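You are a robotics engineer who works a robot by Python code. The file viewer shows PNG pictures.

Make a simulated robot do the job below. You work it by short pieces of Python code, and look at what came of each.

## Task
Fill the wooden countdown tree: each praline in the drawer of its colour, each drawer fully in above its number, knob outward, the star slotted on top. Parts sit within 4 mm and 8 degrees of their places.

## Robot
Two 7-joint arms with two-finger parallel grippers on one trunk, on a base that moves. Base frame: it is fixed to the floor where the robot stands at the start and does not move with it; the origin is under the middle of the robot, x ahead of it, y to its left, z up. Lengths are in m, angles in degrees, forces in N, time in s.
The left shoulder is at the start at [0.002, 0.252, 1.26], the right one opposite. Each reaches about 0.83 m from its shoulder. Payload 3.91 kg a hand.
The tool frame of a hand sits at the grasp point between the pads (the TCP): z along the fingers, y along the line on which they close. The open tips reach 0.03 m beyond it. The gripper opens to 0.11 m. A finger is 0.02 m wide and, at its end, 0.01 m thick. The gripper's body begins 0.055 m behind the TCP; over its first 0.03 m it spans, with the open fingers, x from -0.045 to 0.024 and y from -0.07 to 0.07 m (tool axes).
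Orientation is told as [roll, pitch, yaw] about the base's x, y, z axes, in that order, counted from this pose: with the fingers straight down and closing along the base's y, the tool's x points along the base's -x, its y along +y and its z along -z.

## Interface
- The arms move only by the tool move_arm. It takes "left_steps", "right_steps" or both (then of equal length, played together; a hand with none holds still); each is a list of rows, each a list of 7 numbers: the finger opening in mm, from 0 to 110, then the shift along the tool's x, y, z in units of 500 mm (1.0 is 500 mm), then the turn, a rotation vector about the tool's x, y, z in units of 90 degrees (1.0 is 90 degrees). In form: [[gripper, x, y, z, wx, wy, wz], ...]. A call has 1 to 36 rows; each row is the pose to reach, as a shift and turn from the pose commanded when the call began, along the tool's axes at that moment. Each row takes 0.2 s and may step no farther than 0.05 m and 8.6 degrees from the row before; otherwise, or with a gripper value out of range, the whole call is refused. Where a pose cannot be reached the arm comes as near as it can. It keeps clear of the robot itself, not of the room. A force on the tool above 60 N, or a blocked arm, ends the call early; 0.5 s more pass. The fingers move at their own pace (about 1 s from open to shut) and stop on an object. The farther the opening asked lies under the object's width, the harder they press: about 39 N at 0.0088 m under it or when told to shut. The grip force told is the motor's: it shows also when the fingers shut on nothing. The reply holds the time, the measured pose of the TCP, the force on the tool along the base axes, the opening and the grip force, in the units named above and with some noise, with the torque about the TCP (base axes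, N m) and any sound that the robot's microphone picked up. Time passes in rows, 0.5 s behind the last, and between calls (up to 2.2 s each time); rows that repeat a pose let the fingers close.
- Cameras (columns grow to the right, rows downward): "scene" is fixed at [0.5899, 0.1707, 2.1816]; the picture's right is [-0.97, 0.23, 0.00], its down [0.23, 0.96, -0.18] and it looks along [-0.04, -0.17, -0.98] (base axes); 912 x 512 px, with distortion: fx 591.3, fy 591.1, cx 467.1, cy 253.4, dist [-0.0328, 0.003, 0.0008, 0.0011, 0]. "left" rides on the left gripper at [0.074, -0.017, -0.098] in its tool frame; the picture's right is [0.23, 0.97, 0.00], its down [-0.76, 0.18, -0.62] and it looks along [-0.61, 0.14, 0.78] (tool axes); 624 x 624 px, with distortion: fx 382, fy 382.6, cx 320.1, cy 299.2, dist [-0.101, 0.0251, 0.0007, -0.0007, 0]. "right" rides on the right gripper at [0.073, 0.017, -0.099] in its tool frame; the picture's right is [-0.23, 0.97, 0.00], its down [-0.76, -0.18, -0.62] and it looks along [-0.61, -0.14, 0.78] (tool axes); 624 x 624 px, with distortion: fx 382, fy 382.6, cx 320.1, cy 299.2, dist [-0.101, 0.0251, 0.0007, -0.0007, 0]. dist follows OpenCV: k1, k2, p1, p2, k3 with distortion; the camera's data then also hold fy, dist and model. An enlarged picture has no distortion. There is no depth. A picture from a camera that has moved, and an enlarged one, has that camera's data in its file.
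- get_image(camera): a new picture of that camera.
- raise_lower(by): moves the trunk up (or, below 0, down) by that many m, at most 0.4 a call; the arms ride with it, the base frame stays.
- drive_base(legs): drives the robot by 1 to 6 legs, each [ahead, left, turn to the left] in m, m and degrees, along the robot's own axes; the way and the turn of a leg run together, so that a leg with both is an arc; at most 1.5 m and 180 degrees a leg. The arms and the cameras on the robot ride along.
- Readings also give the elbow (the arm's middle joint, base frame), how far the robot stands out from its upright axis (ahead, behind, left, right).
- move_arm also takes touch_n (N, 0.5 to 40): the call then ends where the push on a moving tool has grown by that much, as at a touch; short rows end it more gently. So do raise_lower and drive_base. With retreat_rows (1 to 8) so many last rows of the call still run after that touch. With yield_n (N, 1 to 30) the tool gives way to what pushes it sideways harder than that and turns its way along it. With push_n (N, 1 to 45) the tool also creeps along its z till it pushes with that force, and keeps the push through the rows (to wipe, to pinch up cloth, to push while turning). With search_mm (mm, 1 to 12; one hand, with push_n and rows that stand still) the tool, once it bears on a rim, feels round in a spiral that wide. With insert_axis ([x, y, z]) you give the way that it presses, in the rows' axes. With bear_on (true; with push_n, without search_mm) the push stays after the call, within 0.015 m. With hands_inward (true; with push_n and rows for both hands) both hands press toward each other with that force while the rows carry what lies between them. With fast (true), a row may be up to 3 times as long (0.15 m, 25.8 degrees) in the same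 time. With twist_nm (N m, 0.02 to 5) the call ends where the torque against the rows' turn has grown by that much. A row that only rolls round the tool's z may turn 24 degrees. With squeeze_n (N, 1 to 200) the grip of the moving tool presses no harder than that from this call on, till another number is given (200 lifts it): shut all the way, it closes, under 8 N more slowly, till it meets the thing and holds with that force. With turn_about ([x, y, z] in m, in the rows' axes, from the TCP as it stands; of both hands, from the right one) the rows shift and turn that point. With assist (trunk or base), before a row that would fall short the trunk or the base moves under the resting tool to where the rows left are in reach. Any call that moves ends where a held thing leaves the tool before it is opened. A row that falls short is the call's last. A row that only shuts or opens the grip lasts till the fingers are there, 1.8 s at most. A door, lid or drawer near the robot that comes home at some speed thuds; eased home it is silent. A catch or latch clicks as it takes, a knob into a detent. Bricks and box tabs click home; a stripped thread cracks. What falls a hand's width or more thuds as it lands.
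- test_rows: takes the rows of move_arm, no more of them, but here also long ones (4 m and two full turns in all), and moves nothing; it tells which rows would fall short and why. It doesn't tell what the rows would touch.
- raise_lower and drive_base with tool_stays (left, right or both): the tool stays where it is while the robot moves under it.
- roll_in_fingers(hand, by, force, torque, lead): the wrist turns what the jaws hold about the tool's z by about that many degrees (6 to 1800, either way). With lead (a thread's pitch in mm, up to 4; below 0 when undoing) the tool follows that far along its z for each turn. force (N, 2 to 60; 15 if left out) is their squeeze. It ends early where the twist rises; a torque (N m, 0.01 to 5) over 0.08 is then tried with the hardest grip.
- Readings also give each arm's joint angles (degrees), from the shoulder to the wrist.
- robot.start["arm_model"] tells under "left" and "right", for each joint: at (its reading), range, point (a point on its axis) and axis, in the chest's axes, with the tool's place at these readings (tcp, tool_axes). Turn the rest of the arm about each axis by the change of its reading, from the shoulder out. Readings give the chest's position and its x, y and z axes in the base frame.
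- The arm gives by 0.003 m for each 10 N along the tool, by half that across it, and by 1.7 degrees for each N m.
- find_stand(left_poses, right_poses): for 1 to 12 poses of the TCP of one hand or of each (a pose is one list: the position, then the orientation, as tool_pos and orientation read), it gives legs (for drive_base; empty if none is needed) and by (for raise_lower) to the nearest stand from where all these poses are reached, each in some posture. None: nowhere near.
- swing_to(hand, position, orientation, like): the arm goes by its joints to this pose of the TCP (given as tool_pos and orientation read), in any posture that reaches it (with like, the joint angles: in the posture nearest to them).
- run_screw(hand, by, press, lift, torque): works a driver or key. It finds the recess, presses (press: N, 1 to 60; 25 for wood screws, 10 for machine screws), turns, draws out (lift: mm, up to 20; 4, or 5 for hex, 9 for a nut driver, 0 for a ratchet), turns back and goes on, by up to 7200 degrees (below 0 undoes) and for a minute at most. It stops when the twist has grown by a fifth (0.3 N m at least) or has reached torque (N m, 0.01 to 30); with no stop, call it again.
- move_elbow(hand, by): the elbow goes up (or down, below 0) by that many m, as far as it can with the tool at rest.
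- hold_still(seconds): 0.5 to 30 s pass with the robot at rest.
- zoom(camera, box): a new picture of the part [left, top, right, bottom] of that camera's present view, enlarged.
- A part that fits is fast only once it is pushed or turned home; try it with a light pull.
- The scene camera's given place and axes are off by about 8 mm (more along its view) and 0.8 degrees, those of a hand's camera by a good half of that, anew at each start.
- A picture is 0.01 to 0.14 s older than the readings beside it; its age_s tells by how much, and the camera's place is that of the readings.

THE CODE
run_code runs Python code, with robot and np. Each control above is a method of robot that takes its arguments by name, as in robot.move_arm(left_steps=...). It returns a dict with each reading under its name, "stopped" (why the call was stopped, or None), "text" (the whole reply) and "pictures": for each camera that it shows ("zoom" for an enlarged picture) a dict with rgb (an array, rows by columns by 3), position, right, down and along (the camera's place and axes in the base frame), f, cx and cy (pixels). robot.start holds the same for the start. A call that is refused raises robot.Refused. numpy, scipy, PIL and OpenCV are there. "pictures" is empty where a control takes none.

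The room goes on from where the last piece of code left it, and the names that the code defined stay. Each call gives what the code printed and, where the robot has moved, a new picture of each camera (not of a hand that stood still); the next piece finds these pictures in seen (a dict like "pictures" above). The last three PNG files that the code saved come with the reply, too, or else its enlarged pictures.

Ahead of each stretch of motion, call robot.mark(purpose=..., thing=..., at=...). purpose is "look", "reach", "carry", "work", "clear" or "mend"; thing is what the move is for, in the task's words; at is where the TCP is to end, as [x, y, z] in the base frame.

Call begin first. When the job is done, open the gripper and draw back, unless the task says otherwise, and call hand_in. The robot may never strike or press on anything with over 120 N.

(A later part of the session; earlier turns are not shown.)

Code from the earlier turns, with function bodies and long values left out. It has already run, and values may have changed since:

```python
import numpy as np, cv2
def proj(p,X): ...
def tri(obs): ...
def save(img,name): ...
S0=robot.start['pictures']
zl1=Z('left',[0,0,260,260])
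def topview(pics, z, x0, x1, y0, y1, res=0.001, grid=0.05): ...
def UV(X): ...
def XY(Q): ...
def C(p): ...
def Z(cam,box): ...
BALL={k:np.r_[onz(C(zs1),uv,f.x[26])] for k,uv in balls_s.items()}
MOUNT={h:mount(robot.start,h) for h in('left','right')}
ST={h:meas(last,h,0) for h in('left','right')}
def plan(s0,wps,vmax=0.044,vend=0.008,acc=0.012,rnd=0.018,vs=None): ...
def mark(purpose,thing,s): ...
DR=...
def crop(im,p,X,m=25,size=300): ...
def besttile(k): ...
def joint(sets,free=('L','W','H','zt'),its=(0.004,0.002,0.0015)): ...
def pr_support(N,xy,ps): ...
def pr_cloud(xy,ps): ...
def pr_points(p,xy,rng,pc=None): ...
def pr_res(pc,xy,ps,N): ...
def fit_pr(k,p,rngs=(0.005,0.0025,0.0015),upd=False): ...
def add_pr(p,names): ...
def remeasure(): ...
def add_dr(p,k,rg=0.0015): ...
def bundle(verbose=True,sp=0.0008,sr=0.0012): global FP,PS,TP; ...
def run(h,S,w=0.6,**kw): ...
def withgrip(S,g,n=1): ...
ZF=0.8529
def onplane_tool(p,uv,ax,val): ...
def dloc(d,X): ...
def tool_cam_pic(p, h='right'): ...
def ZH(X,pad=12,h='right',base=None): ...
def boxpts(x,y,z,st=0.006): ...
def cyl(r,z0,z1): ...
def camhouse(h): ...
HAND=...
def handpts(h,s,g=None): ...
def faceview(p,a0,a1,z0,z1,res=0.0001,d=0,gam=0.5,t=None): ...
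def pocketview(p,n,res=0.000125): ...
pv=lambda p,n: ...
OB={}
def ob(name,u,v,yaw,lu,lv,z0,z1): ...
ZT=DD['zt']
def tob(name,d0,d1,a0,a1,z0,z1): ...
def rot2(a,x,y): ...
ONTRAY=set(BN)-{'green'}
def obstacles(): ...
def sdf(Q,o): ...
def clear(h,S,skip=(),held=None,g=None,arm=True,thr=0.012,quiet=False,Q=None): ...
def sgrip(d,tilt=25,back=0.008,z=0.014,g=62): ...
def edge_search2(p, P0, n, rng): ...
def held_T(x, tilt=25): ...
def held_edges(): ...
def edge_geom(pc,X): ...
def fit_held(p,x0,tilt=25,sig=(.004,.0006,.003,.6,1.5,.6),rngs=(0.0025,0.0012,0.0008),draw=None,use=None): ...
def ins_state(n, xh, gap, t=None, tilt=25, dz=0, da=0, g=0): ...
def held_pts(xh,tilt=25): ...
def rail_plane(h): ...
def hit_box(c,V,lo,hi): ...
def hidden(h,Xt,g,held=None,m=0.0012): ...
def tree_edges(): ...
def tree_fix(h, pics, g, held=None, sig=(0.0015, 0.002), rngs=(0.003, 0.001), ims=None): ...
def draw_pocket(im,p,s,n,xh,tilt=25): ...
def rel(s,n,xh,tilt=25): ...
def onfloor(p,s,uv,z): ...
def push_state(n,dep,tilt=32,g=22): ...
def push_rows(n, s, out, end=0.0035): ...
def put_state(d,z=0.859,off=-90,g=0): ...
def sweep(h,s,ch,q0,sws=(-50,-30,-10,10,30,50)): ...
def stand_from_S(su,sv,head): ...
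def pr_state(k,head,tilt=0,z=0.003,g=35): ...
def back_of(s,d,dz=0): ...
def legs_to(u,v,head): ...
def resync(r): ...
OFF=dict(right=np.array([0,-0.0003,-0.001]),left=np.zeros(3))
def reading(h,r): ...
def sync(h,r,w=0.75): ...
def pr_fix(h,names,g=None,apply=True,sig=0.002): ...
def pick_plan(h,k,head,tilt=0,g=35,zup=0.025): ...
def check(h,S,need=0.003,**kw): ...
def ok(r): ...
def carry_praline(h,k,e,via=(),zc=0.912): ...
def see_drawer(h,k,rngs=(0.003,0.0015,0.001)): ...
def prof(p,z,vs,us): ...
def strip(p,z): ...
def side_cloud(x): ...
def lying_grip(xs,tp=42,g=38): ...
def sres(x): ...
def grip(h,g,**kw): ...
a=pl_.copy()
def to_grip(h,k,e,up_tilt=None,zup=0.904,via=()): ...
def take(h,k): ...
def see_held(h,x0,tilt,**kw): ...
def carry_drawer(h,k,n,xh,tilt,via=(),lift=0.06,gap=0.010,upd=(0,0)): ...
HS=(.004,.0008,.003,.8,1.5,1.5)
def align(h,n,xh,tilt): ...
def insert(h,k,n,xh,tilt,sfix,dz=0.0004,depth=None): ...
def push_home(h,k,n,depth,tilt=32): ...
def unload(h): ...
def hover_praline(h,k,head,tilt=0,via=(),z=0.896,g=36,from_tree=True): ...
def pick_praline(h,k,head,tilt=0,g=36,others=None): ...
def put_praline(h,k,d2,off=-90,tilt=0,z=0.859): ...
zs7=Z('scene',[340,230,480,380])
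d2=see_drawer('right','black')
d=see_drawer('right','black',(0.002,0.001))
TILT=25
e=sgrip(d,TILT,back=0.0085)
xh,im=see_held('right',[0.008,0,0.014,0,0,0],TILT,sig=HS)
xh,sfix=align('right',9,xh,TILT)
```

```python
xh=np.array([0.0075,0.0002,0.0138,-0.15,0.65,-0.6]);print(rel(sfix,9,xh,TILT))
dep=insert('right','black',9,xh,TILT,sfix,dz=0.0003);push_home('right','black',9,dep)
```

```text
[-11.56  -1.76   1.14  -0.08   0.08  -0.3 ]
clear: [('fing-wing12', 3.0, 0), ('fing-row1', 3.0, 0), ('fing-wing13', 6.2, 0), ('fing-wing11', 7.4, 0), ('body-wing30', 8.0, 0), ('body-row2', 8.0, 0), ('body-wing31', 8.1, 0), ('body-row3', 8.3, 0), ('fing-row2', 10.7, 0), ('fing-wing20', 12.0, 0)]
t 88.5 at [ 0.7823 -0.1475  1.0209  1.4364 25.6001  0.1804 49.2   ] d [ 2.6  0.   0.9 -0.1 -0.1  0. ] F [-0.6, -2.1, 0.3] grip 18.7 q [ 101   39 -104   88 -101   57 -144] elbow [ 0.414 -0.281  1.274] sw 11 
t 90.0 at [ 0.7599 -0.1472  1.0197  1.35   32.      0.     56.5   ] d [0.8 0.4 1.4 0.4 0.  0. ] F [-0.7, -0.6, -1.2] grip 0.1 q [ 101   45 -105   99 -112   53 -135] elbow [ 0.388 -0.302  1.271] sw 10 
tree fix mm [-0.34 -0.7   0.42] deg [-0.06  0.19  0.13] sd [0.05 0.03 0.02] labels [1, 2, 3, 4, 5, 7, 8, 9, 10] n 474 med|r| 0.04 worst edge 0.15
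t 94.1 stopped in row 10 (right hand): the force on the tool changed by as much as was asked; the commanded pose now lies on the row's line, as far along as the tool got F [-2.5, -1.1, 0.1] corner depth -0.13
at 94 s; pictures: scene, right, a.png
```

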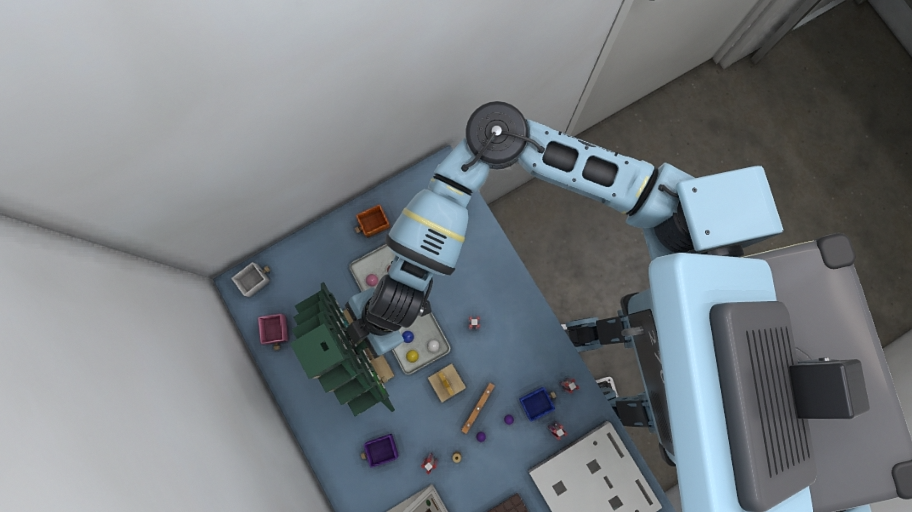

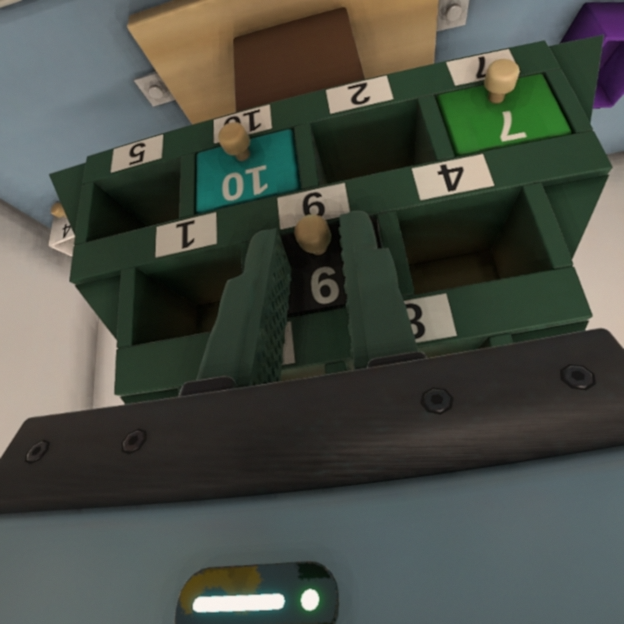

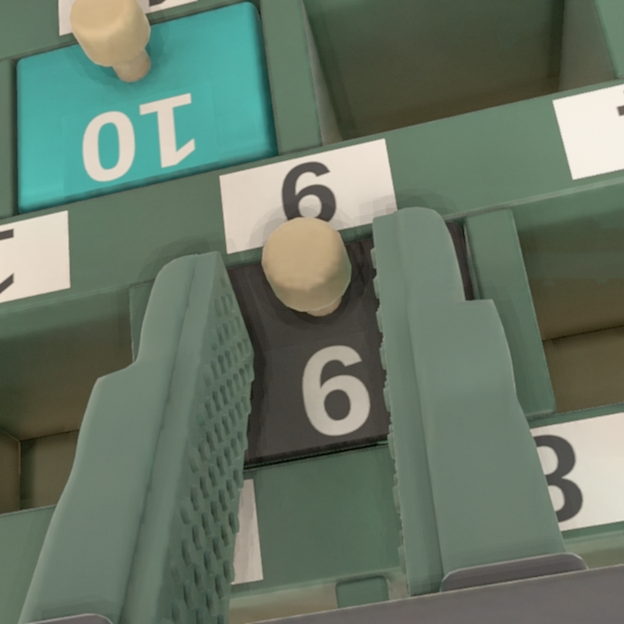

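```python
unload('right');hover_praline('right','red',-22)
pick_praline('right','red',-22)
e=put_state(DR['red']);carry_praline('right','red',e,zc=0.908)
d2=see_drawer('right','red')
```

```text
rows 8 pred q [  92.   45. -109.   77.  -88.   68. -143.] elbow [ 0.38  -0.306  1.231] min v,z -0.312 1.231 err 0.0
clear: [('fing-TKblack', 10.7, 0)]
clear: [('fing-Pred', 4.9, 0), ('fing-rimF', 6.2, 0), ('fing-table', 7.3, 0)]
t 96.2 at [  0.6622  -0.2605   0.8956 -22.0465   0.5      0.4     36.5   ] d [-0.7  0.1 -0.4 -0.   0.5  0.4] F [-0.4, 0.4, -0.4] grip 0.1 q [  91   46 -107   78  -89   68 -143] elbow [ 0.374 -0.308  1.227] sw 15 
praline fix [ 1.1  1.  -0.5] ['red', 'orange'] vs reading [ 1.2  0.8 -1.3]
rows 4 pred q [  87.   43. -108.   73.  -90.   65. -144.] elbow [ 0.386 -0.298  1.207] min v,z -0.304 1.207 err 0.0
clear: [('fing-Pred', 4.9, 1), ('fing-rimF', 6.2, 3), ('fing-table', 7.3, 3)]
t 97.4 at [  0.6645  -0.2605   0.8563 -22.0479   0.3      0.4     36.5   ] d [ 1.6  0.1  0.9 -0.   0.3  0.4] F [0.7, -0.3, 1.0] grip 0.0 q [  87   43 -109   73  -89   64 -144] elbow [ 0.386 -0.296  1.209] sw 17 
t 98.3 at [  0.6643  -0.2605   0.8561 -22.0479   0.3      0.4     26.5   ] d [ 1.1  0.   0.9 -0.   0.2  0.3] F [-0.5, 0.1, 0.5] grip 7.4 q [  87   43 -109   73  -89   64 -144] elbow [ 0.386 -0.296  1.209] sw 17 {'left_mean force': [-0.4, -0.15, 0.38], 'right_mean force': [0.07, -0.03, 0.09]}
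rows 14 pred q [  93.   60. -111.   93.  -93.   66.  -67.] elbow [ 0.302 -0.343  1.239] min v,z -0.344 1.217 err 0.0
clear: [('held-Dred', 6.7, 13), ('fing-Dred', 9.7, 13)]
t 101.5 at [  0.58    -0.2912   0.8953 -96.95    -0.2      0.      26.5   ] d [ 0.   0.3  1.3 -0.4 -0.2  0. ] F [0.0, -0.8, 0.7] grip 6.8 q [  92   60 -109   93  -93   67  -67] elbow [ 0.303 -0.342  1.236] sw 15 
red [ 0.5804 -0.2919 -6.269 ] n 77 med|r| 0.15
  shift [ 0.5 -0.4  0.3]
at 102 s; pictures: scene, right, a.png
```

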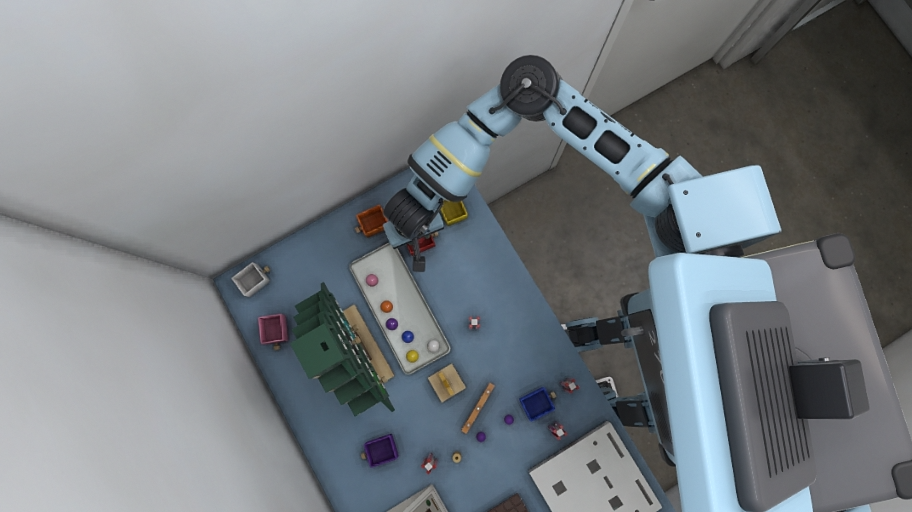

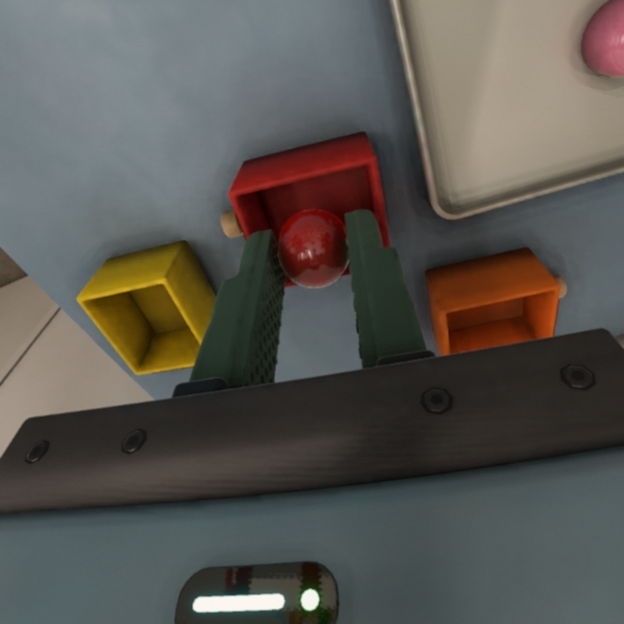

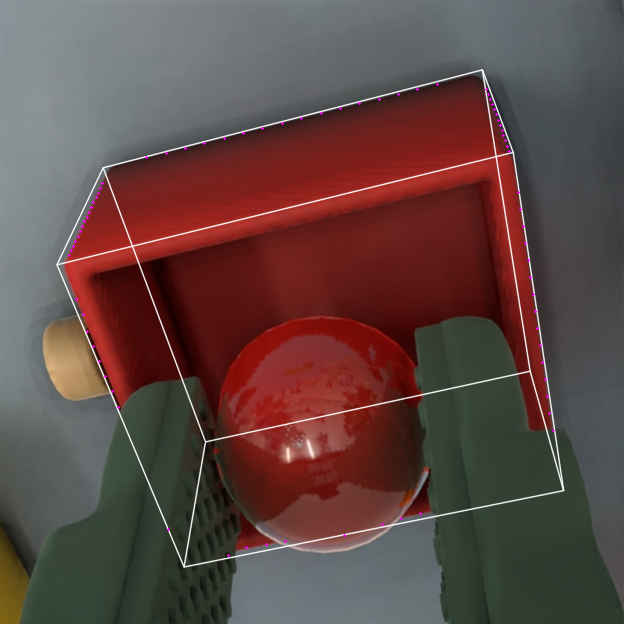

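```python
put_praline('right','red',d2)
d=see_drawer('right','red',(0.002,0.001));DR['red']=d.copy()
TILT=25;e=sgrip(d,TILT,back=0.0085);to_grip('right','red',e);take('right','red')
xh0,im=see_held('right',[0.008,0,0.014,0,0,0],TILT,sig=HS);save(im,'b.png')
carry_drawer('right','red',1,xh0,TILT,lift=0.06,upd=(0.008,0))
xh,sfix=align('right',1,xh0,TILT)
```

```text
t 102.7 at [  0.5801  -0.2893   0.8612 -96.25    -0.1      0.      26.5   ] d [-0.3  2.5  2.2  0.  -0.1  0. ] F [0.5, 0.1, 0.0] grip 7.5 q [  90   58 -112   90  -94   62  -67] elbow [ 0.309 -0.338  1.226] sw 19 
t 103.3 at [  0.5801  -0.2893   0.8613 -96.15    -0.1      0.      30.2   ] d [-0.2  2.2  2.3  0.1 -0.1  0. ] F [-0.9, -0.1, 0.4] grip 0.0 q [  90   58 -112   90  -94   62  -67] elbow [ 0.309 -0.338  1.226] sw 19 {'left_mean force': [0.15, 0.38, 0.15], 'right_mean force': [-0.03, -0.21, -0.05]}
red [ 0.5801 -0.292  -6.022 ] n 67 med|r| 0.14
  shift [-0.3 -0.2  0.2]
rows 17 pred q [  93.   73. -122.  110. -126.   37. -135.] elbow [ 0.225 -0.357  1.236] min v,z -0.359 1.236 err 0.0
clear: [('fing-Dred', 6.0, 16), ('fing-table', 9.8, 16)]
19 5 every row is in reach
t 107.7 at [ 0.5601 -0.29    0.864  -5.95   25.      0.     62.3   ] d [ 0.4 -0.1  1.9  0.1  0.   0. ] F [-0.6, 0.3, 0.2] grip 0.0 q [  94   74 -122  110 -126   37 -136] elbow [ 0.22  -0.358  1.238] sw 23 
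t 108.7 at [ 0.5601 -0.2901  0.864  -5.9923 25.     -0.0906 49.7   ] d [ 0.6 -0.2  1.5 -0.  -0.  -0.1] F [-0.1, -0.3, 0.5] grip 19.2 q [  94   74 -122  110 -126   37 -136] elbow [ 0.22  -0.358  1.238] sw 23 {'left_mean force': [0.2, 0.03, -0.13], 'right_mean force': [0.14, 0.07, -0.31]}
held [ 6.64  0.11 15.05 -0.06  0.37 -0.05] edges [(22, -0.02, 0.02), (14, 0.06, 0.03), (14, 0.04, 0.03), (14, 0.0, 0.01), (8, -0.08, 0.01), (8, -0.05, 0.22)]
rows 10 pred q [ 107.   50. -111.   95.  -98.   54. -148.] elbow [ 0.359 -0.318  1.292] min v,z -0.359 1.241 err 0.0
clear: [('held-wing11', 9.3, 9), ('held-wing12', 9.3, 9), ('held-wing13', 9.3, 9), ('held-row1', 9.3, 9), ('held-row2', 9.3, 9), ('held-row0', 9.3, 9), ('held-wing10', 9.7, 9), ('held-wing20', 10.0, 9)]
t 111.2 at [ 0.7337 -0.2052  1.0197  0.6071 25.4    -0.0903 49.7   ] d [ 1.2  2.3 -1.2 -0.4  0.  -0.2] F [0.7, 0.9, -1.0] grip 18.5 q [ 107   49 -111   95  -99   54 -147] elbow [ 0.36 -0.32  1.29] sw 14 
held [ 7.5   0.19 14.41 -0.13  0.28  0.13] edges [(22, -0.01, 0.08), (14, 0.08, 0.08), (14, 0.08, 0.02), (14, -0.01, 0.05), (8, -0.11, 0.14), (8, -0.18, 0.08)]
tree fix mm [ 0.04  0.01 -0.33] deg [-0.04 -0.    0.05] sd [0.09 0.06 0.06] labels [2, 3, 4, 5, 7, 8, 9, 10] n 338 med|r| 0.029 worst edge 0.11
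rear end rel. pocket (depth,left,up; roll,pitch,yaw) [-9.84  1.17 -1.55 -0.19 -0.09  0.04] vs reading [-0.6 -0.8 -0.7]
at 111 s; pictures: scene, right, b.png, a.png
```

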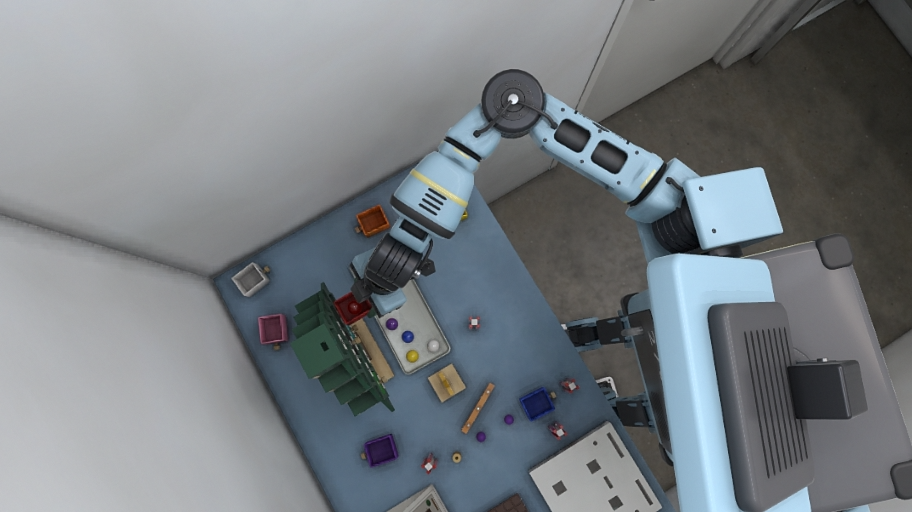

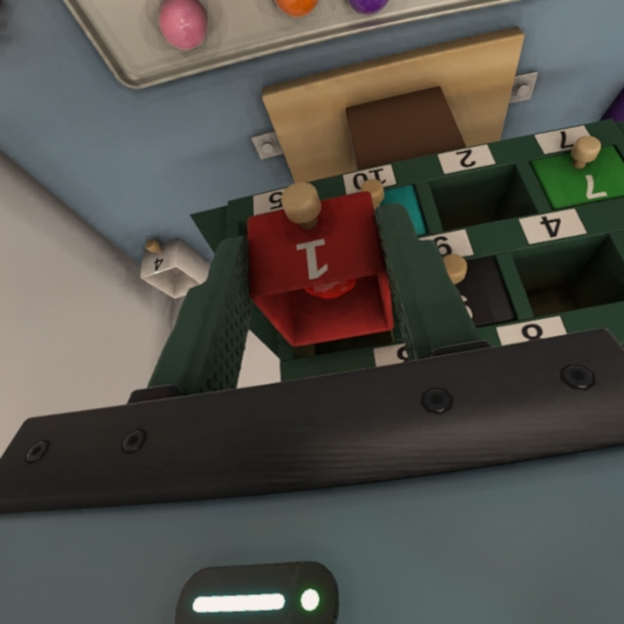

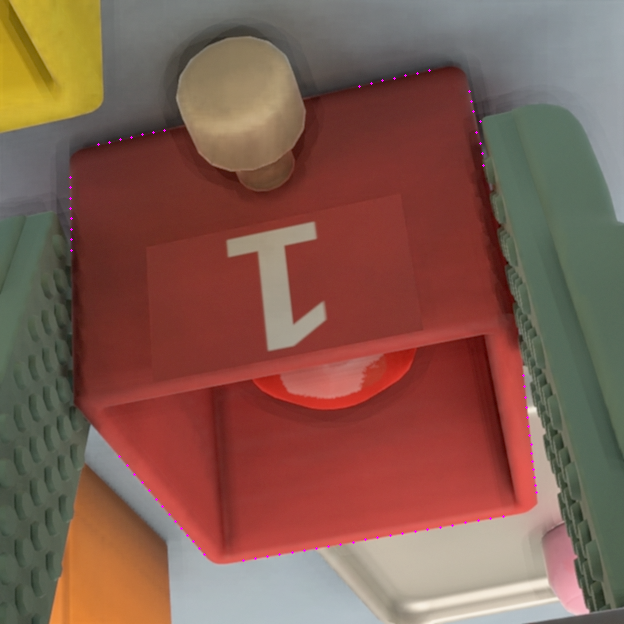

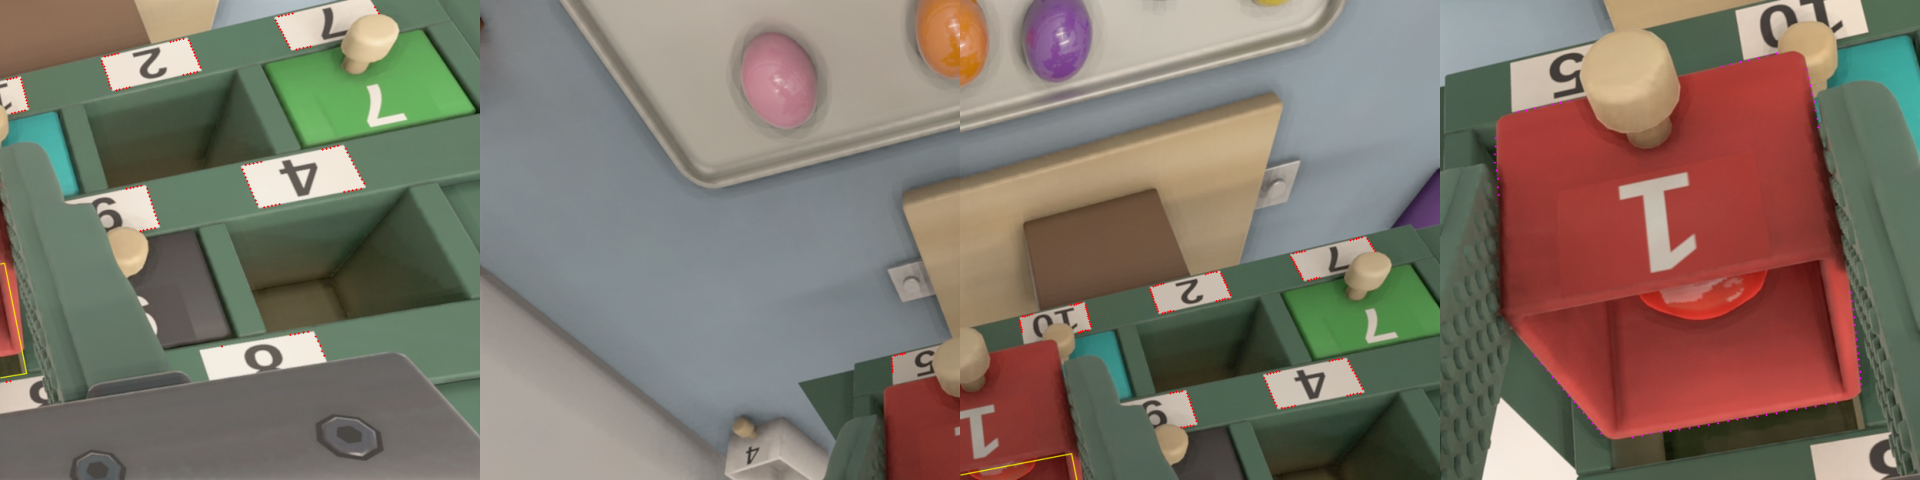

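```python
dep=insert('right','red',1,xh,TILT,sfix,dz=0.0003);push_home('right','red',1,dep)
```

```text
clear: [('fing-wing12', 3.3, 0), ('fing-row1', 3.3, 0), ('fing-wing13', 6.1, 0), ('body-wing30', 7.9, 0), ('body-row2', 7.9, 0), ('body-row3', 7.9, 0), ('body-wing31', 7.9, 0), ('fing-wing11', 8.1, 0), ('fing-row2', 10.5, 0), ('fing-wing20', 11.8, 0)]
STOPPED [ 0.7808 -0.2075  1.0213  1.0991 25.1046 -0.0133  0.    ] time_s: 114.1
left_tool_pos: [0.6786, 0.5822, 1.2826]
left_orientation: [0.0, 0.0, 0.0]
left_ft_force: [0.7, -0.5, -0.3]
left_ft_torque: [0.0, -0.02, 0.0]
left_grip_width: 0.1101
left_grasp_force: 0.0
left_joint angles: [119.7, 43.8, -88.0, 81.5, -75.7, 109.7, -139.4]
left_elbow: [0.4417, 0.7469, 1.3644]
right_tool_pos: [0.7954, 0.0241, 1.0504]
right_orientation: [0.0, -25.1, 18.0]
right_ft_force: [0.6, -0.1, -1.8]
right_ft_torque: [-0.02, 0.04, 0.01]
right_grip_width: 0.0497
right_grasp_force: 18.7
right_joint angles: [104.4, 42.1, -108.4, 83.0, -93.7, 54.4, -154.1]
right_elbow: [0.4645, -0.1679, 1.282]
right joints allow a turn about the tool's z of: [330.0, -10.0]
trunk travel left (down, up): [-0.514, 0.0]
robot x, y, heading: [0.1972, 0.2836, 0.1]
stands out: [0.627, 0.28, 0.529, 0.53]
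chest position: [0.1818, 0.2866, 1.262]
chest axes: [[0.9927, -0.001, -0.1206], [0.001, 1.0, 0.0], [0.1206, -0.0001, 0.9927]]
stopped in row 10 (right hand): the force on the tool changed by as much as was asked; the commanded pose now lies on the row's line, as far along as the tool got
Traceback (most recent call last):
  File "code76", line 2, in <module>
    dep=insert('right','red',1,xh,TILT,sfix,dz=0.0003);push_home('right','red',1,dep)
  File "code68", line 6, in insert
    r=run(h,S,w=0,touch_n=6);ok(r);return depth
                             ~~^^^
  File "code53", line 6, in ok
    if r['stopped'] or any('short' in k for k in r): raise RuntimeError('stopped')
                                                     ^^^^^^^^^^^^^^^^^^^^^^^^^^^^^
RuntimeError: stopped
at 114 s; pictures: scene, right
```

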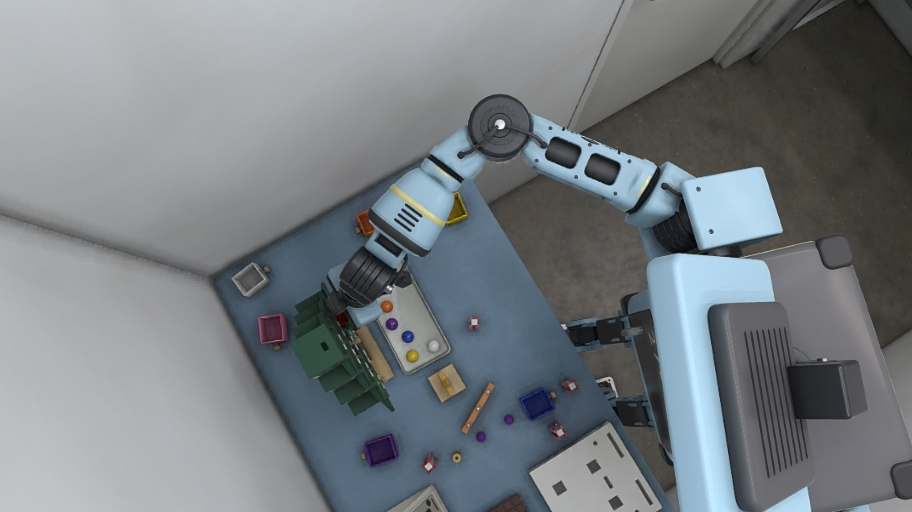

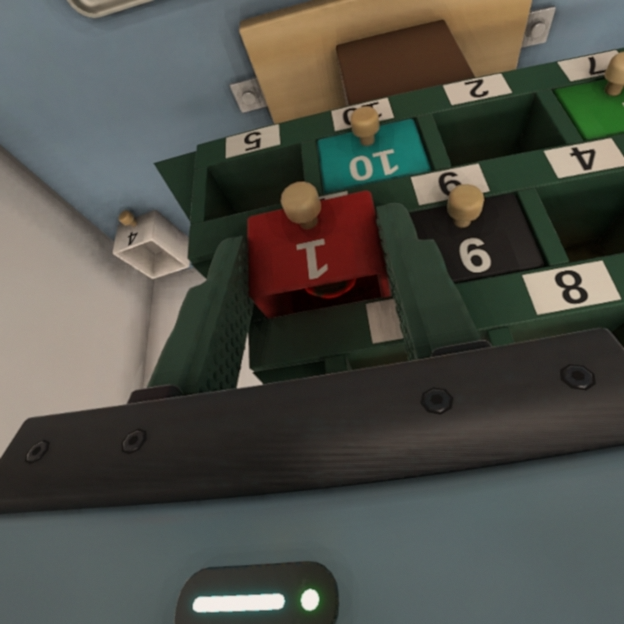

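```python
def refix(h,n,xh,tilt):
    pics=[tool_cam_pic(Z(h,b),h) for b in([0,150,260,430],[200,130,430,380],[380,100,624,380],[0,0,300,260],[300,0,624,260])]
    sf=tree_fix(h,pics,49.3,held_T(xh,tilt),sig=(0.003,0.004),rngs=(0.004,0.002,0.001));o=rel(sf,n,xh,tilt);print('rel',o);ST[h]=sf.copy();return o[0]/1000
dep=refix('right',1,xh,TILT);assert dep>0.032
push_home('right','red',1,dep)
```

```text
tree fix mm [-1.22  0.26  0.69] deg [0.01 0.03 0.02] sd [0.04 0.03 0.03] labels [2, 3, 4, 5, 7, 8, 9, 10] n 483 med|r| 0.034 worst edge 0.15
rel [36.11 -0.17  1.48 -0.13  0.21  0.31]
t 116.4 at [ 0.7603 -0.2058  1.0196  0.8972 31.9    -0.0849 56.2   ] d [ 1.5  1.1  1.4 -0.  -0.1 -0.1] F [0.4, 1.2, -0.1] grip 0.0 q [ 104   49 -110   94 -104   48 -145] elbow [ 0.36  -0.314  1.278] sw 13 
tree fix mm [-1.07 -0.36  0.54] deg [0.04 0.01 0.14] sd [0.04 0.03 0.03] labels [1, 2, 3, 4, 5, 7, 8, 9, 10] n 462 med|r| 0.044 worst edge 0.12
t 120.4 stopped in row 10 (right hand): the force on the tool changed by as much as was asked; the commanded pose now lies on the row's line, as far along as the tool got F [-1.1, 0.1, -0.1] corner depth -0.2
at 120 s; pictures: scene, right, a.png
```

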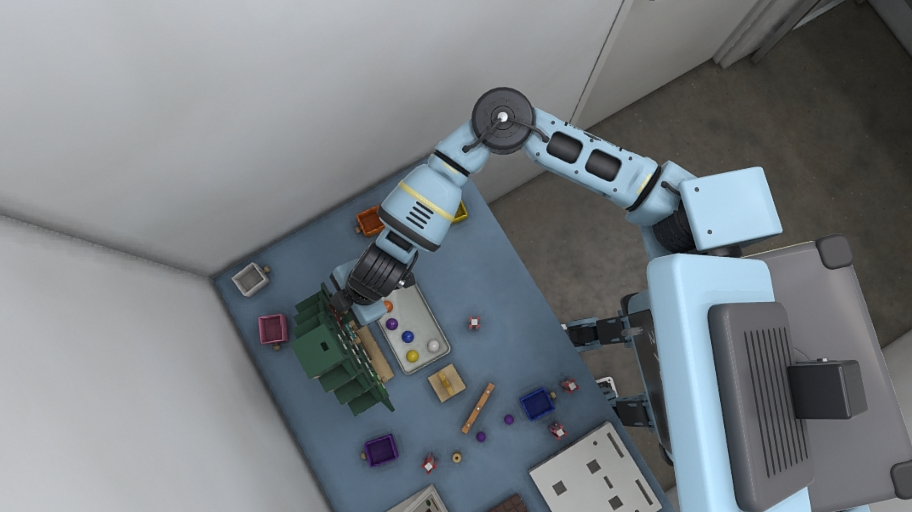

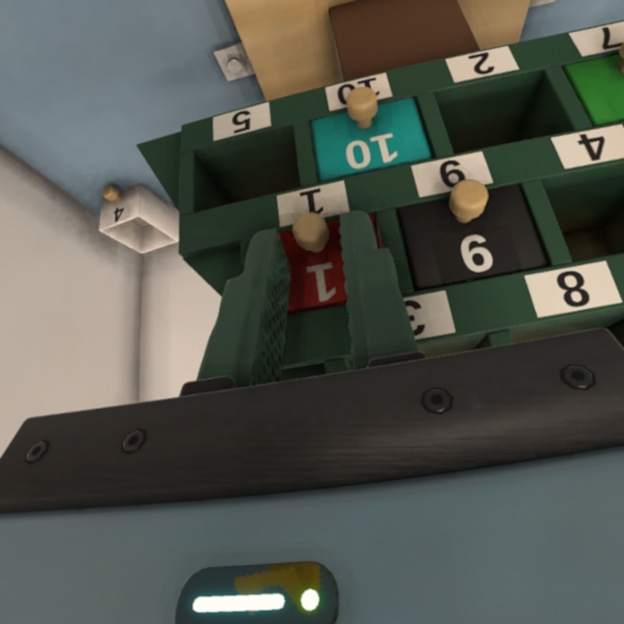

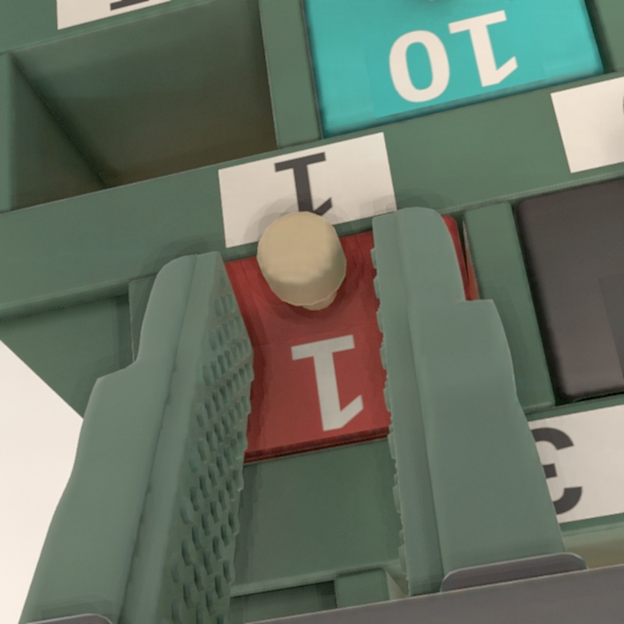

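```python
zs8=Z('scene',[370,305,470,385])
im=topview([zs8],0.857,0.62,0.76,-0.19,-0.03,0.0002,grid=0.01)
for k in('yellow','blue','white','purple'):
    b=UV(BALL[k]);X=XY(np.c_[b[0]+0.013*np.cos(np.arange(0,6.3,.2)),b[1]+0.013*np.sin(np.arange(0,6.3,.2)),np.full(32,0.857)]);print(k,b)
def topUV(p,z,u0,u1,v0,v1,res):
    V,U=np.meshgrid(np.arange(v1,v0,-res),np.arange(u1,u0,-res));uv=proj(C(p),XY(np.c_[U.ravel(),V.ravel(),np.full(U.size,z)])).astype(np.float32).reshape(U.shape+(2,))
    im=cv2.remap(p['rgb'],uv[...,0],uv[...,1],cv2.INTER_CUBIC)
    for u in np.arange(np.ceil(u0*100)/100,u1,0.01):
        r_=int(round((u1-u)/res));cv2.line(im,(0,r_),(8,r_),(255,255,0),1);cv2.putText(im,'%.2f'%u,(10,r_+4),0,0.4,(255,255,0),1)
    for v in np.arange(np.ceil(v0*100)/100,v1,0.01):
        c_=int(round((v1-v)/res));cv2.line(im,(c_,0),(c_,8),(255,255,0),1);cv2.putText(im,'%.2f'%v,(c_-18,20),0,0.35,(255,255,0),1)
    return im
im=topUV(zs8,0.857,0.62,0.76,-0.19,-0.03,0.0002)
for k in('yellow','blue','white','purple'):
    b=UV(BALL[k]);cv2.circle(im,(int(round((-0.03-b[1])/0.0002)),int(round((0.76-b[0])/0.0002))),65,(255,0,0),1)
save(im,'a.png');print(OB['rimL'],OB['rimB'])
```

```text
yellow [ 0.7173 -0.075   0.8629]
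blue [ 0.7054 -0.1164  0.8629]
white [ 0.667  -0.0713  0.8629]
purple [ 0.7226 -0.1575  0.8629]
(array([ 0.6913, -0.046 ,  0.8532]), np.float64(-0.013540722129624953), array([0.0582, 0.003 , 0.005 ])) (array([ 0.7436, -0.182 ,  0.8532]), np.float64(-0.013540722129624953), array([0.003 , 0.1393, 0.005 ]))
at 120 s; pictures: a.png
```

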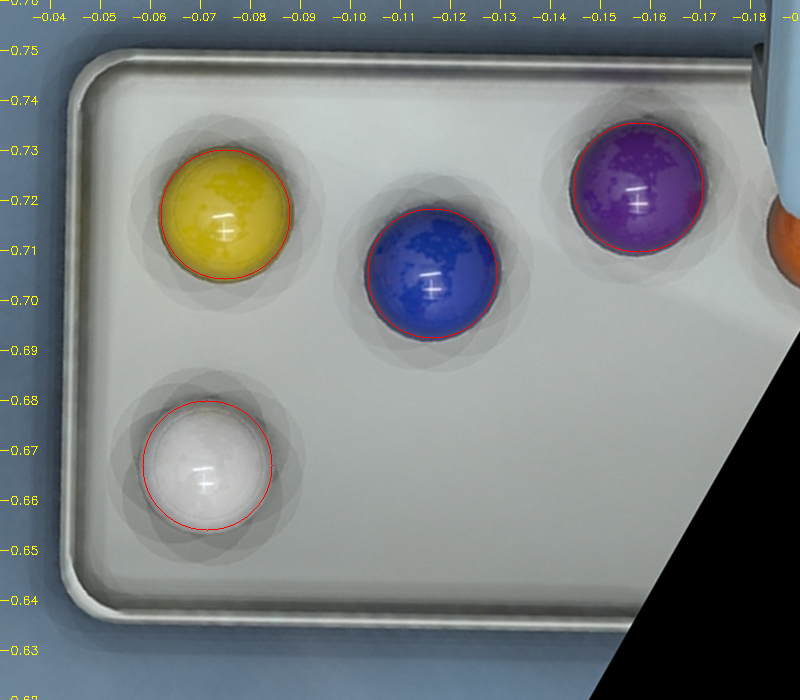

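```python
ob('rimL',0.692,-0.0445,-0.8,0.114,0.004,ZT,0.8582);ob('rimB',0.7465,-0.182,-0.8,0.004,0.279,ZT,0.8582);ob('rimF',0.6345,-0.181,-0.8,0.004,0.279,ZT,0.8582)
def pr_state(k,head,tilt=0,z=0.0025,g=35):
    b=UV(BALL[k]);sh=rot2(head,0.004*min(1,abs(tilt)/20)*np.sign(tilt),0);return np.array([b[0]+sh[0],b[1]+sh[1],ZF+z+0.0097*abs(np.sin(np.radians(tilt))),head,tilt,0,g])
clear('right',pr_state('yellow',-48,20,g=34),arm=False)
unload('right');hover_praline('right','yellow',-48,20,g=34,z=0.90)
```

```text
clear: [('fing-Pblue', 0.0, 0), ('body-TKgreen', 2.7, 0), ('fing-rimB', 3.4, 0), ('fing-Pyellow', 3.8, 0), ('fing-rimL', 4.9, 0), ('fing-table', 7.2, 0), ('body-wing01', 9.6, 0), ('body-row0', 9.6, 0), ('fing-Pwhite', 10.6, 0), ('body-wing02', 10.9, 0)]
rows 10 pred q [  92.   25. -109.   94. -117.   74.  -71.] elbow [ 0.468 -0.225  1.22 ] min v,z -0.322 1.22 err 0.0
clear: [('fing-TKred', 9.7, 0)]
clear: [('fing-Pblue', 0.0, 0), ('body-TKgreen', 2.7, 0), ('fing-rimB', 3.4, 0), ('fing-Pyellow', 3.8, 0), ('fing-rimL', 4.9, 0), ('fing-table', 7.2, 0), ('body-wing01', 9.6, 0), ('body-row0', 9.6, 0), ('fing-Pwhite', 10.6, 0), ('body-wing02', 10.9, 0)]
t 122.9 at [  0.7111  -0.0624   0.9003 -48.4158  20.       0.094   34.3   ] d [ 1.2  4.4  0.3 -0.4  0.   0.1] F [0.3, -1.4, 1.2] grip 0.1 q [  91   24 -108   93 -117   75  -71] elbow [ 0.467 -0.223  1.221] sw 11
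at 123 s; pictures: scene, right
```

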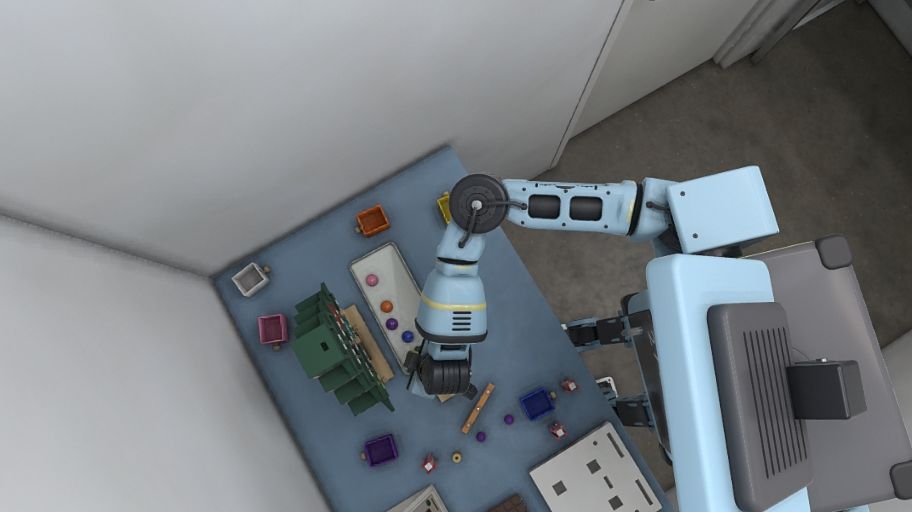

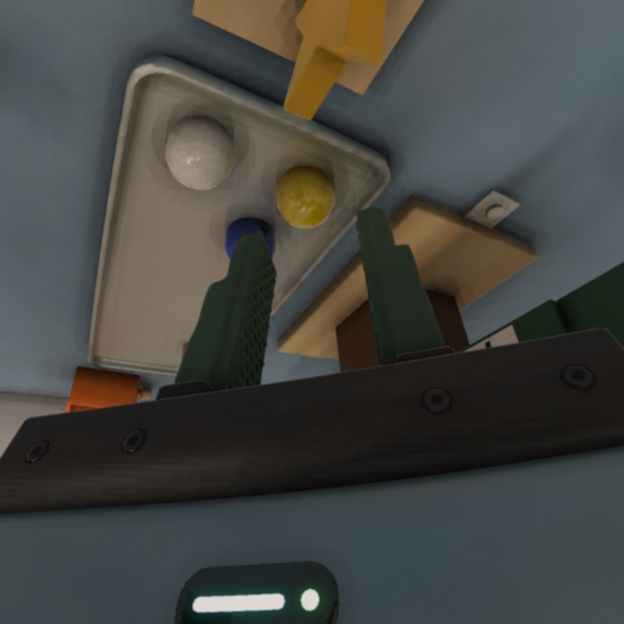

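```python
pr_fix('right',['yellow','white'])
zst=Z('scene',[420,355,475,410]);zsl=a  if False else None
print('star tip',UV(tri([(C(zl1),(541,512)),(C(S0['scene']),(447,384))])[0]))
best=[]
for hd in(-66,-62,-58,-54):
    for tl in(20,25,30):
        for sh in(0.0,0.002,0.004):
            e=pr_state('yellow',hd,tl,g=34);e[:2]+=rot2(hd,sh-0.004,0);best.append((round(clear('right',e,arm=False,quiet=True,skip=('Pyellow',))*1000,1),hd,tl,sh))
print(sorted(best)[::-1][:12]);save(zst['rgb'],'a.png')
```

```text
praline fix [1.3 1.5 0.3] ['yellow'] vs reading [ 0.4 -0.2 -0.8]
star tip [0.6779 0.0139 0.9306]
[(np.float64(4.0), -58, 25, 0.0), (np.float64(3.6), -54, 25, 0.002), (np.float64(3.6), -58, 30, 0.004), (np.float64(3.4), -54, 25, 0.0), (np.float64(3.3), -54, 30, 0.002), (np.float64(3.2), -62, 30, 0.004), (np.float64(3.0), -58, 30, 0.002), (np.float64(3.0), -62, 30, 0.002), (np.float64(2.6), -58, 30, 0.0), (np.float64(2.3), -66, 30, 0.002), (np.float64(2.2), -54, 30, 0.004), (np.float64(2.2), -62, 30, 0.0)]
at 123 s; pictures: a.png
```

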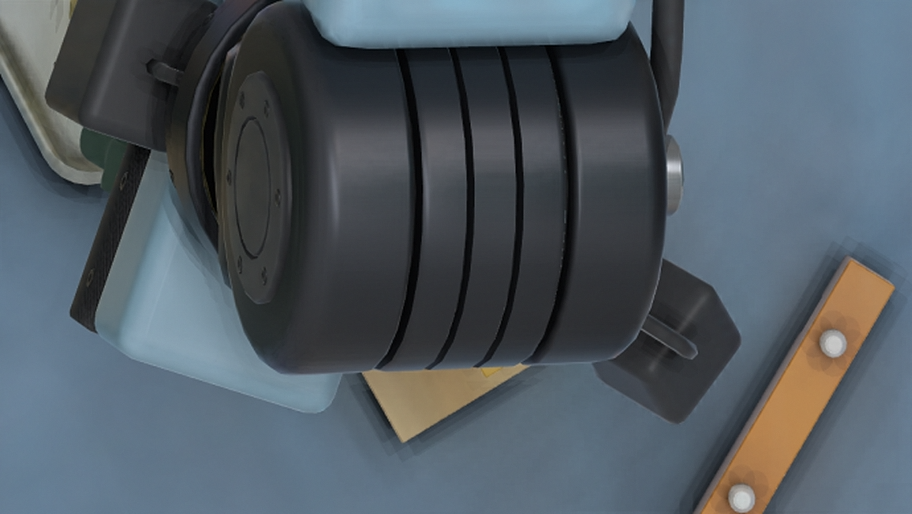

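```python
for h in HAND:HAND[h]['body']=np.vstack([boxpts((-.026,.025),(-.071,.071),(-.105,-.055)),boxpts((-.046,0),(-.03,.03),(-.125,-.055))])
for h in HAND:
    m=MOUNT[h];c=m[0]-0.016*m[3];HAND[h]['cam']=np.vstack([m[0]+boxpts((-.016,.016),(-.016,.016),(-.03,0.002))@np.array(m[1:]),np.linspace(c,[0.03,0,-0.13],8)])
ob('star',0.679,0.0115,1,0.011,0.058,ZT,0.916);ob('startip',0.679,0.012,1,0.011,0.014,ZT,0.933)
zz=Z('scene',[390,330,500,420]);im=zz['rgb'].copy()
for k,X in handpts('right',ST['right']).items():
    for q in proj(C(zz),X)[::2]:cv2.circle(im,tuple(np.round(q).astype(int).tolist()),1,(255,255,0),-1) if k in('body','cam') else None
save(im,'a.png');best=[]
for hd in(-62,-58,-54):
    for tl in(16,20,24):
        for sh in(0.0,0.002):
            e=pr_state('yellow',hd,tl,g=34);e[:2]+=rot2(hd,sh-0.004*min(1,tl/20),0);best.append((round(float(clear('right',e,arm=False,quiet=True,skip=('Pyellow',)))*1000,1),hd,tl,sh))
print(sorted(best)[::-1][:12])
e=pr_state('yellow',-56,22,g=34);e[:2]+=rot2(-56,-0.003,0);clear('right',e,arm=False,thr=0.02)
```

```text
[(4.2, -58, 24, 0.0), (4.2, -62, 24, 0.0), (4.0, -58, 24, 0.002), (3.8, -58, 20, 0.0), (3.6, -54, 24, 0.002), (3.6, -62, 24, 0.002), (3.4, -54, 24, 0.0), (3.4, -54, 20, 0.0), (3.4, -62, 20, 0.0), (3.3, -54, 20, 0.002), (3.1, -58, 20, 0.002), (2.9, -54, 16, 0.0)]
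clear: [('fing-Pyellow', 3.8, 0), ('fing-rimB', 4.1, 0), ('fing-rimL', 4.8, 0), ('fing-Pwhite', 5.1, 0), ('fing-Pblue', 5.1, 0), ('fing-table', 7.2, 0), ('fing-foot', 15.3, 0), ('body-star', 17.2, 0), ('body-wing01', 17.9, 0), ('body-row0', 17.9, 0), ('body-wing00', 18.0, 0), ('cam-startip', 18.0, 0)]
at 123 s; pictures: a.png
```

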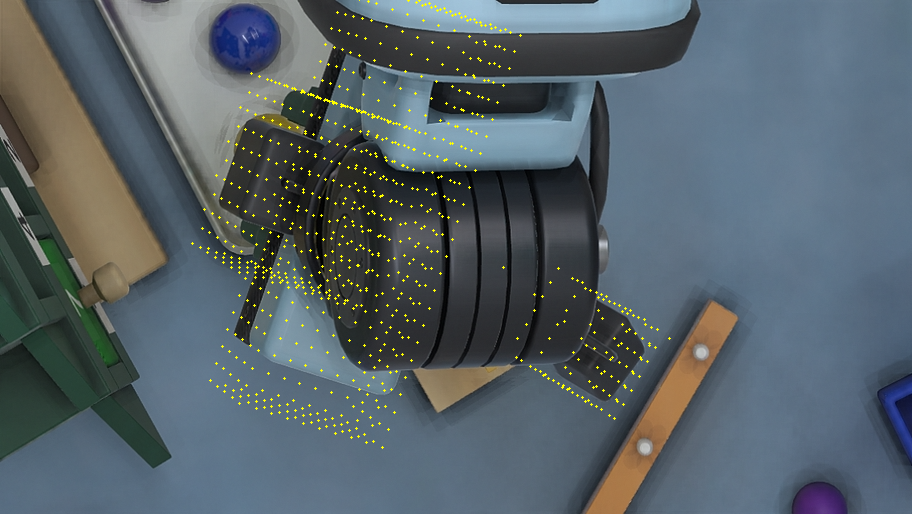

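```python
def pick_at(h,k,e,lean_in=0.5):
    a=e.copy();a[2]=0.884;a[:2]+=rot2(e[3],-(a[2]-e[2])*np.tan(np.radians(e[4]))*lean_in,0)
    S=plan(ST[h],[a,e],rnd=0.005,vmax=0.011,vend=0.004);S[:,6]=e[6];check(h,S,0.002);mark('reach',k+' praline',e);r=run(h,S,w=0.2);ok(r)
    r=grip(h,0,squeeze_n=10);ok(r);assert 0.0245<r[h+'_grip_width']<0.028,r[h+'_grip_width'];ONTRAY.discard(k)
pick_at('right','yellow',e)
e=put_state(DR['yellow'],0.8625);e[4]=14
carry_praline('right','yellow',e,via=[[0.60,-0.19,0.915,-32,18,0,0]],zc=0.91)
d2=see_drawer('right','yellow')
```

```text
rows 7 pred q [  87.   21. -110.   86. -121.   74.  -65.] elbow [ 0.475 -0.207  1.193] min v,z -0.22 1.193 err 0.0
clear: [('fing-Pyellow', 3.8, 5), ('fing-rimB', 4.1, 6), ('fing-rimL', 4.8, 6), ('fing-Pwhite', 5.1, 6), ('fing-Pblue', 5.1, 6), ('fing-table', 7.2, 6)]
t 124.8 at [  0.7178  -0.0785   0.8608 -55.8754  21.9001   0.1856  34.3   ] d [-0.  -2.6  1.7  0.1 -0.1  0.2] F [0.6, 0.7, 0.1] grip 0.1 q [  87   22 -110   87 -120   74  -65] elbow [ 0.475 -0.207  1.193] sw 12 
t 125.7 at [  0.7165  -0.0779   0.8614 -55.8754  21.9001   0.1856  26.1   ] d [-1.2 -1.5  2.3  0.1 -0.1  0.2] F [-0.5, -0.1, 0.2] grip 10.5 q [  87   22 -110   87 -121   74  -65] elbow [ 0.475 -0.207  1.193] sw 12 {'left_mean force': [0.12, -0.02, -0.06], 'right_mean force': [-0.17, -0.08, 0.33]}
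rows 12 pred q [ 101.   86. -123.  116. -110.   51. -154.] elbow [ 0.156 -0.356  1.247] min v,z -0.359 1.202 err 0.0
clear: [('held-Dyellow', 3.6, 11), ('fing-Dyellow', 7.3, 11), ('fing-Pblue', 8.1, 0), ('held-Pblue', 10.8, 0)]
t 128.5 at [ 0.4814 -0.3171  0.8954 -6.75   14.2     0.     26.1   ] d [ 1.3 -1.2  1.4 -0.1  0.2  0. ] F [-0.1, 0.6, -0.2] grip 10.7 q [  98   86 -119  115 -110   52 -154] elbow [ 0.153 -0.355  1.247] sw 17 
yellow [ 0.481  -0.3156 83.319 ] n 80 med|r| 0.13
  shift [ 0.9  0.3 -0. ]
at 129 s; pictures: scene, right, a.png
```

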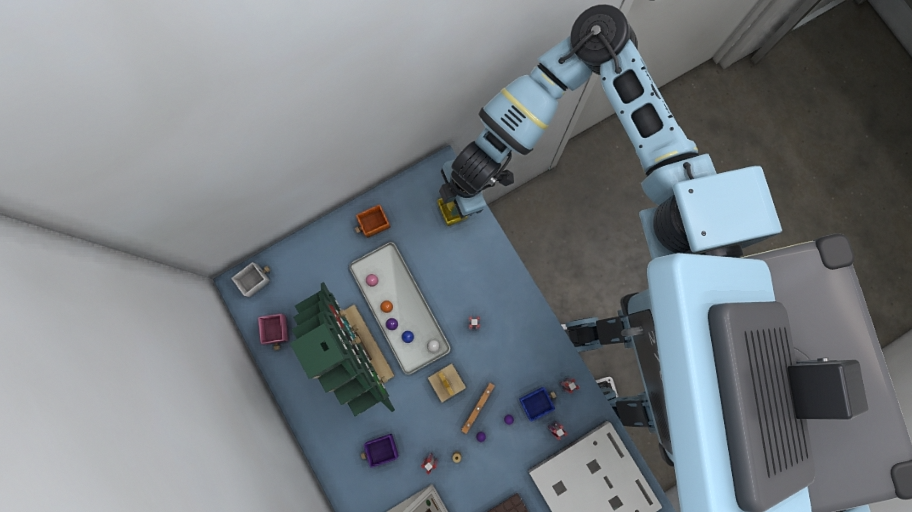

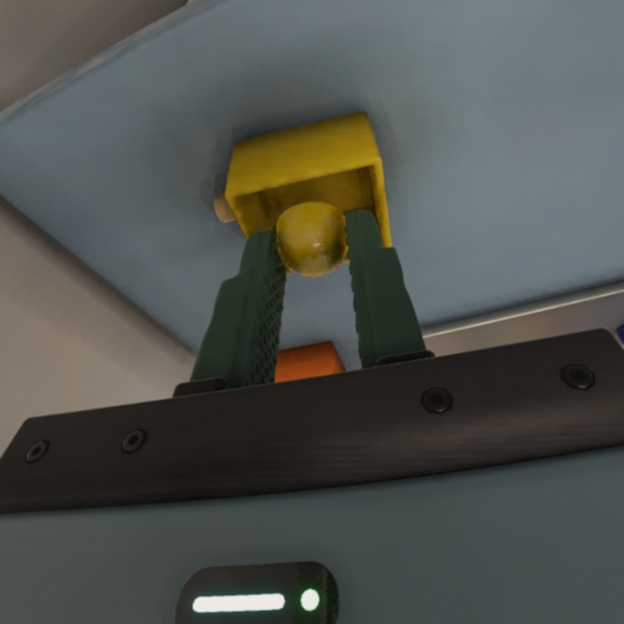

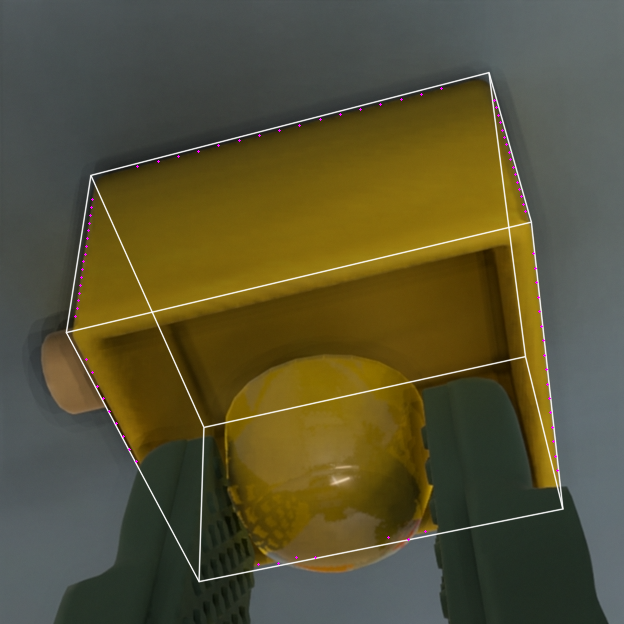

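```python
DR['yellow']=d2.copy();e=put_state(d2,0.8615);e[4]=14;e[:2]+=rot2(e[3],0.003,-0.0008);a=e.copy();a[2]=0.889
S=plan(ST['right'],[a,e],rnd=0.004,vmax=0.011,vend=0.004);S[:,6]=0
F=dloc(d2,handpts('right',e,30)['fing']);F=F[F[:,2]<0.0363];print((F.min(0)*1000).round(1),(F.max(0)*1000).round(1))
e[2]=0.8625;S=plan(ST['right'],[a,e],rnd=0.004,vmax=0.011,vend=0.004);S[:,6]=0
r=run('right',S,w=0.2);ok(r);r=grip('right',30)
d=see_drawer('right','yellow',(0.002,0.001));print(dloc(d,XY(ST['right'][:3]))*1000)
```

```text
[-31.  -12.7  11. ] [29.4 12.8 36.2]
t 129.7 at [ 0.4831 -0.3179  0.8633 -6.85   14.2     0.     26.1   ] d [-0.8 -1.2  0.8 -0.2  0.2  0. ] F [0.1, -0.1, -0.4] grip 9.7 q [  94   82 -121  112 -112   46 -152] elbow [ 0.174 -0.356  1.243] sw 22 
t 130.3 at [ 0.4824 -0.3179  0.8644 -6.8263 13.7     0.0972 29.9   ] d [-1.4 -1.   2.  -0.1 -0.3  0.1] F [-0.1, 0.4, -0.3] grip 0.0 q [  94   82 -120  112 -111   47 -152] elbow [ 0.174 -0.358  1.242] sw 21 {'left_mean force': [-0.1, 0.22, 0.05], 'right_mean force': [-0.89, -0.1, -0.2]}
yellow [ 0.4808 -0.3155 86.3118] n 53 med|r| 0.11
  shift [-0.3  0.1  3. ]
[[-1.3054 -3.0419 14.396 ]]
at 130 s; pictures: scene, right, a.png
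```

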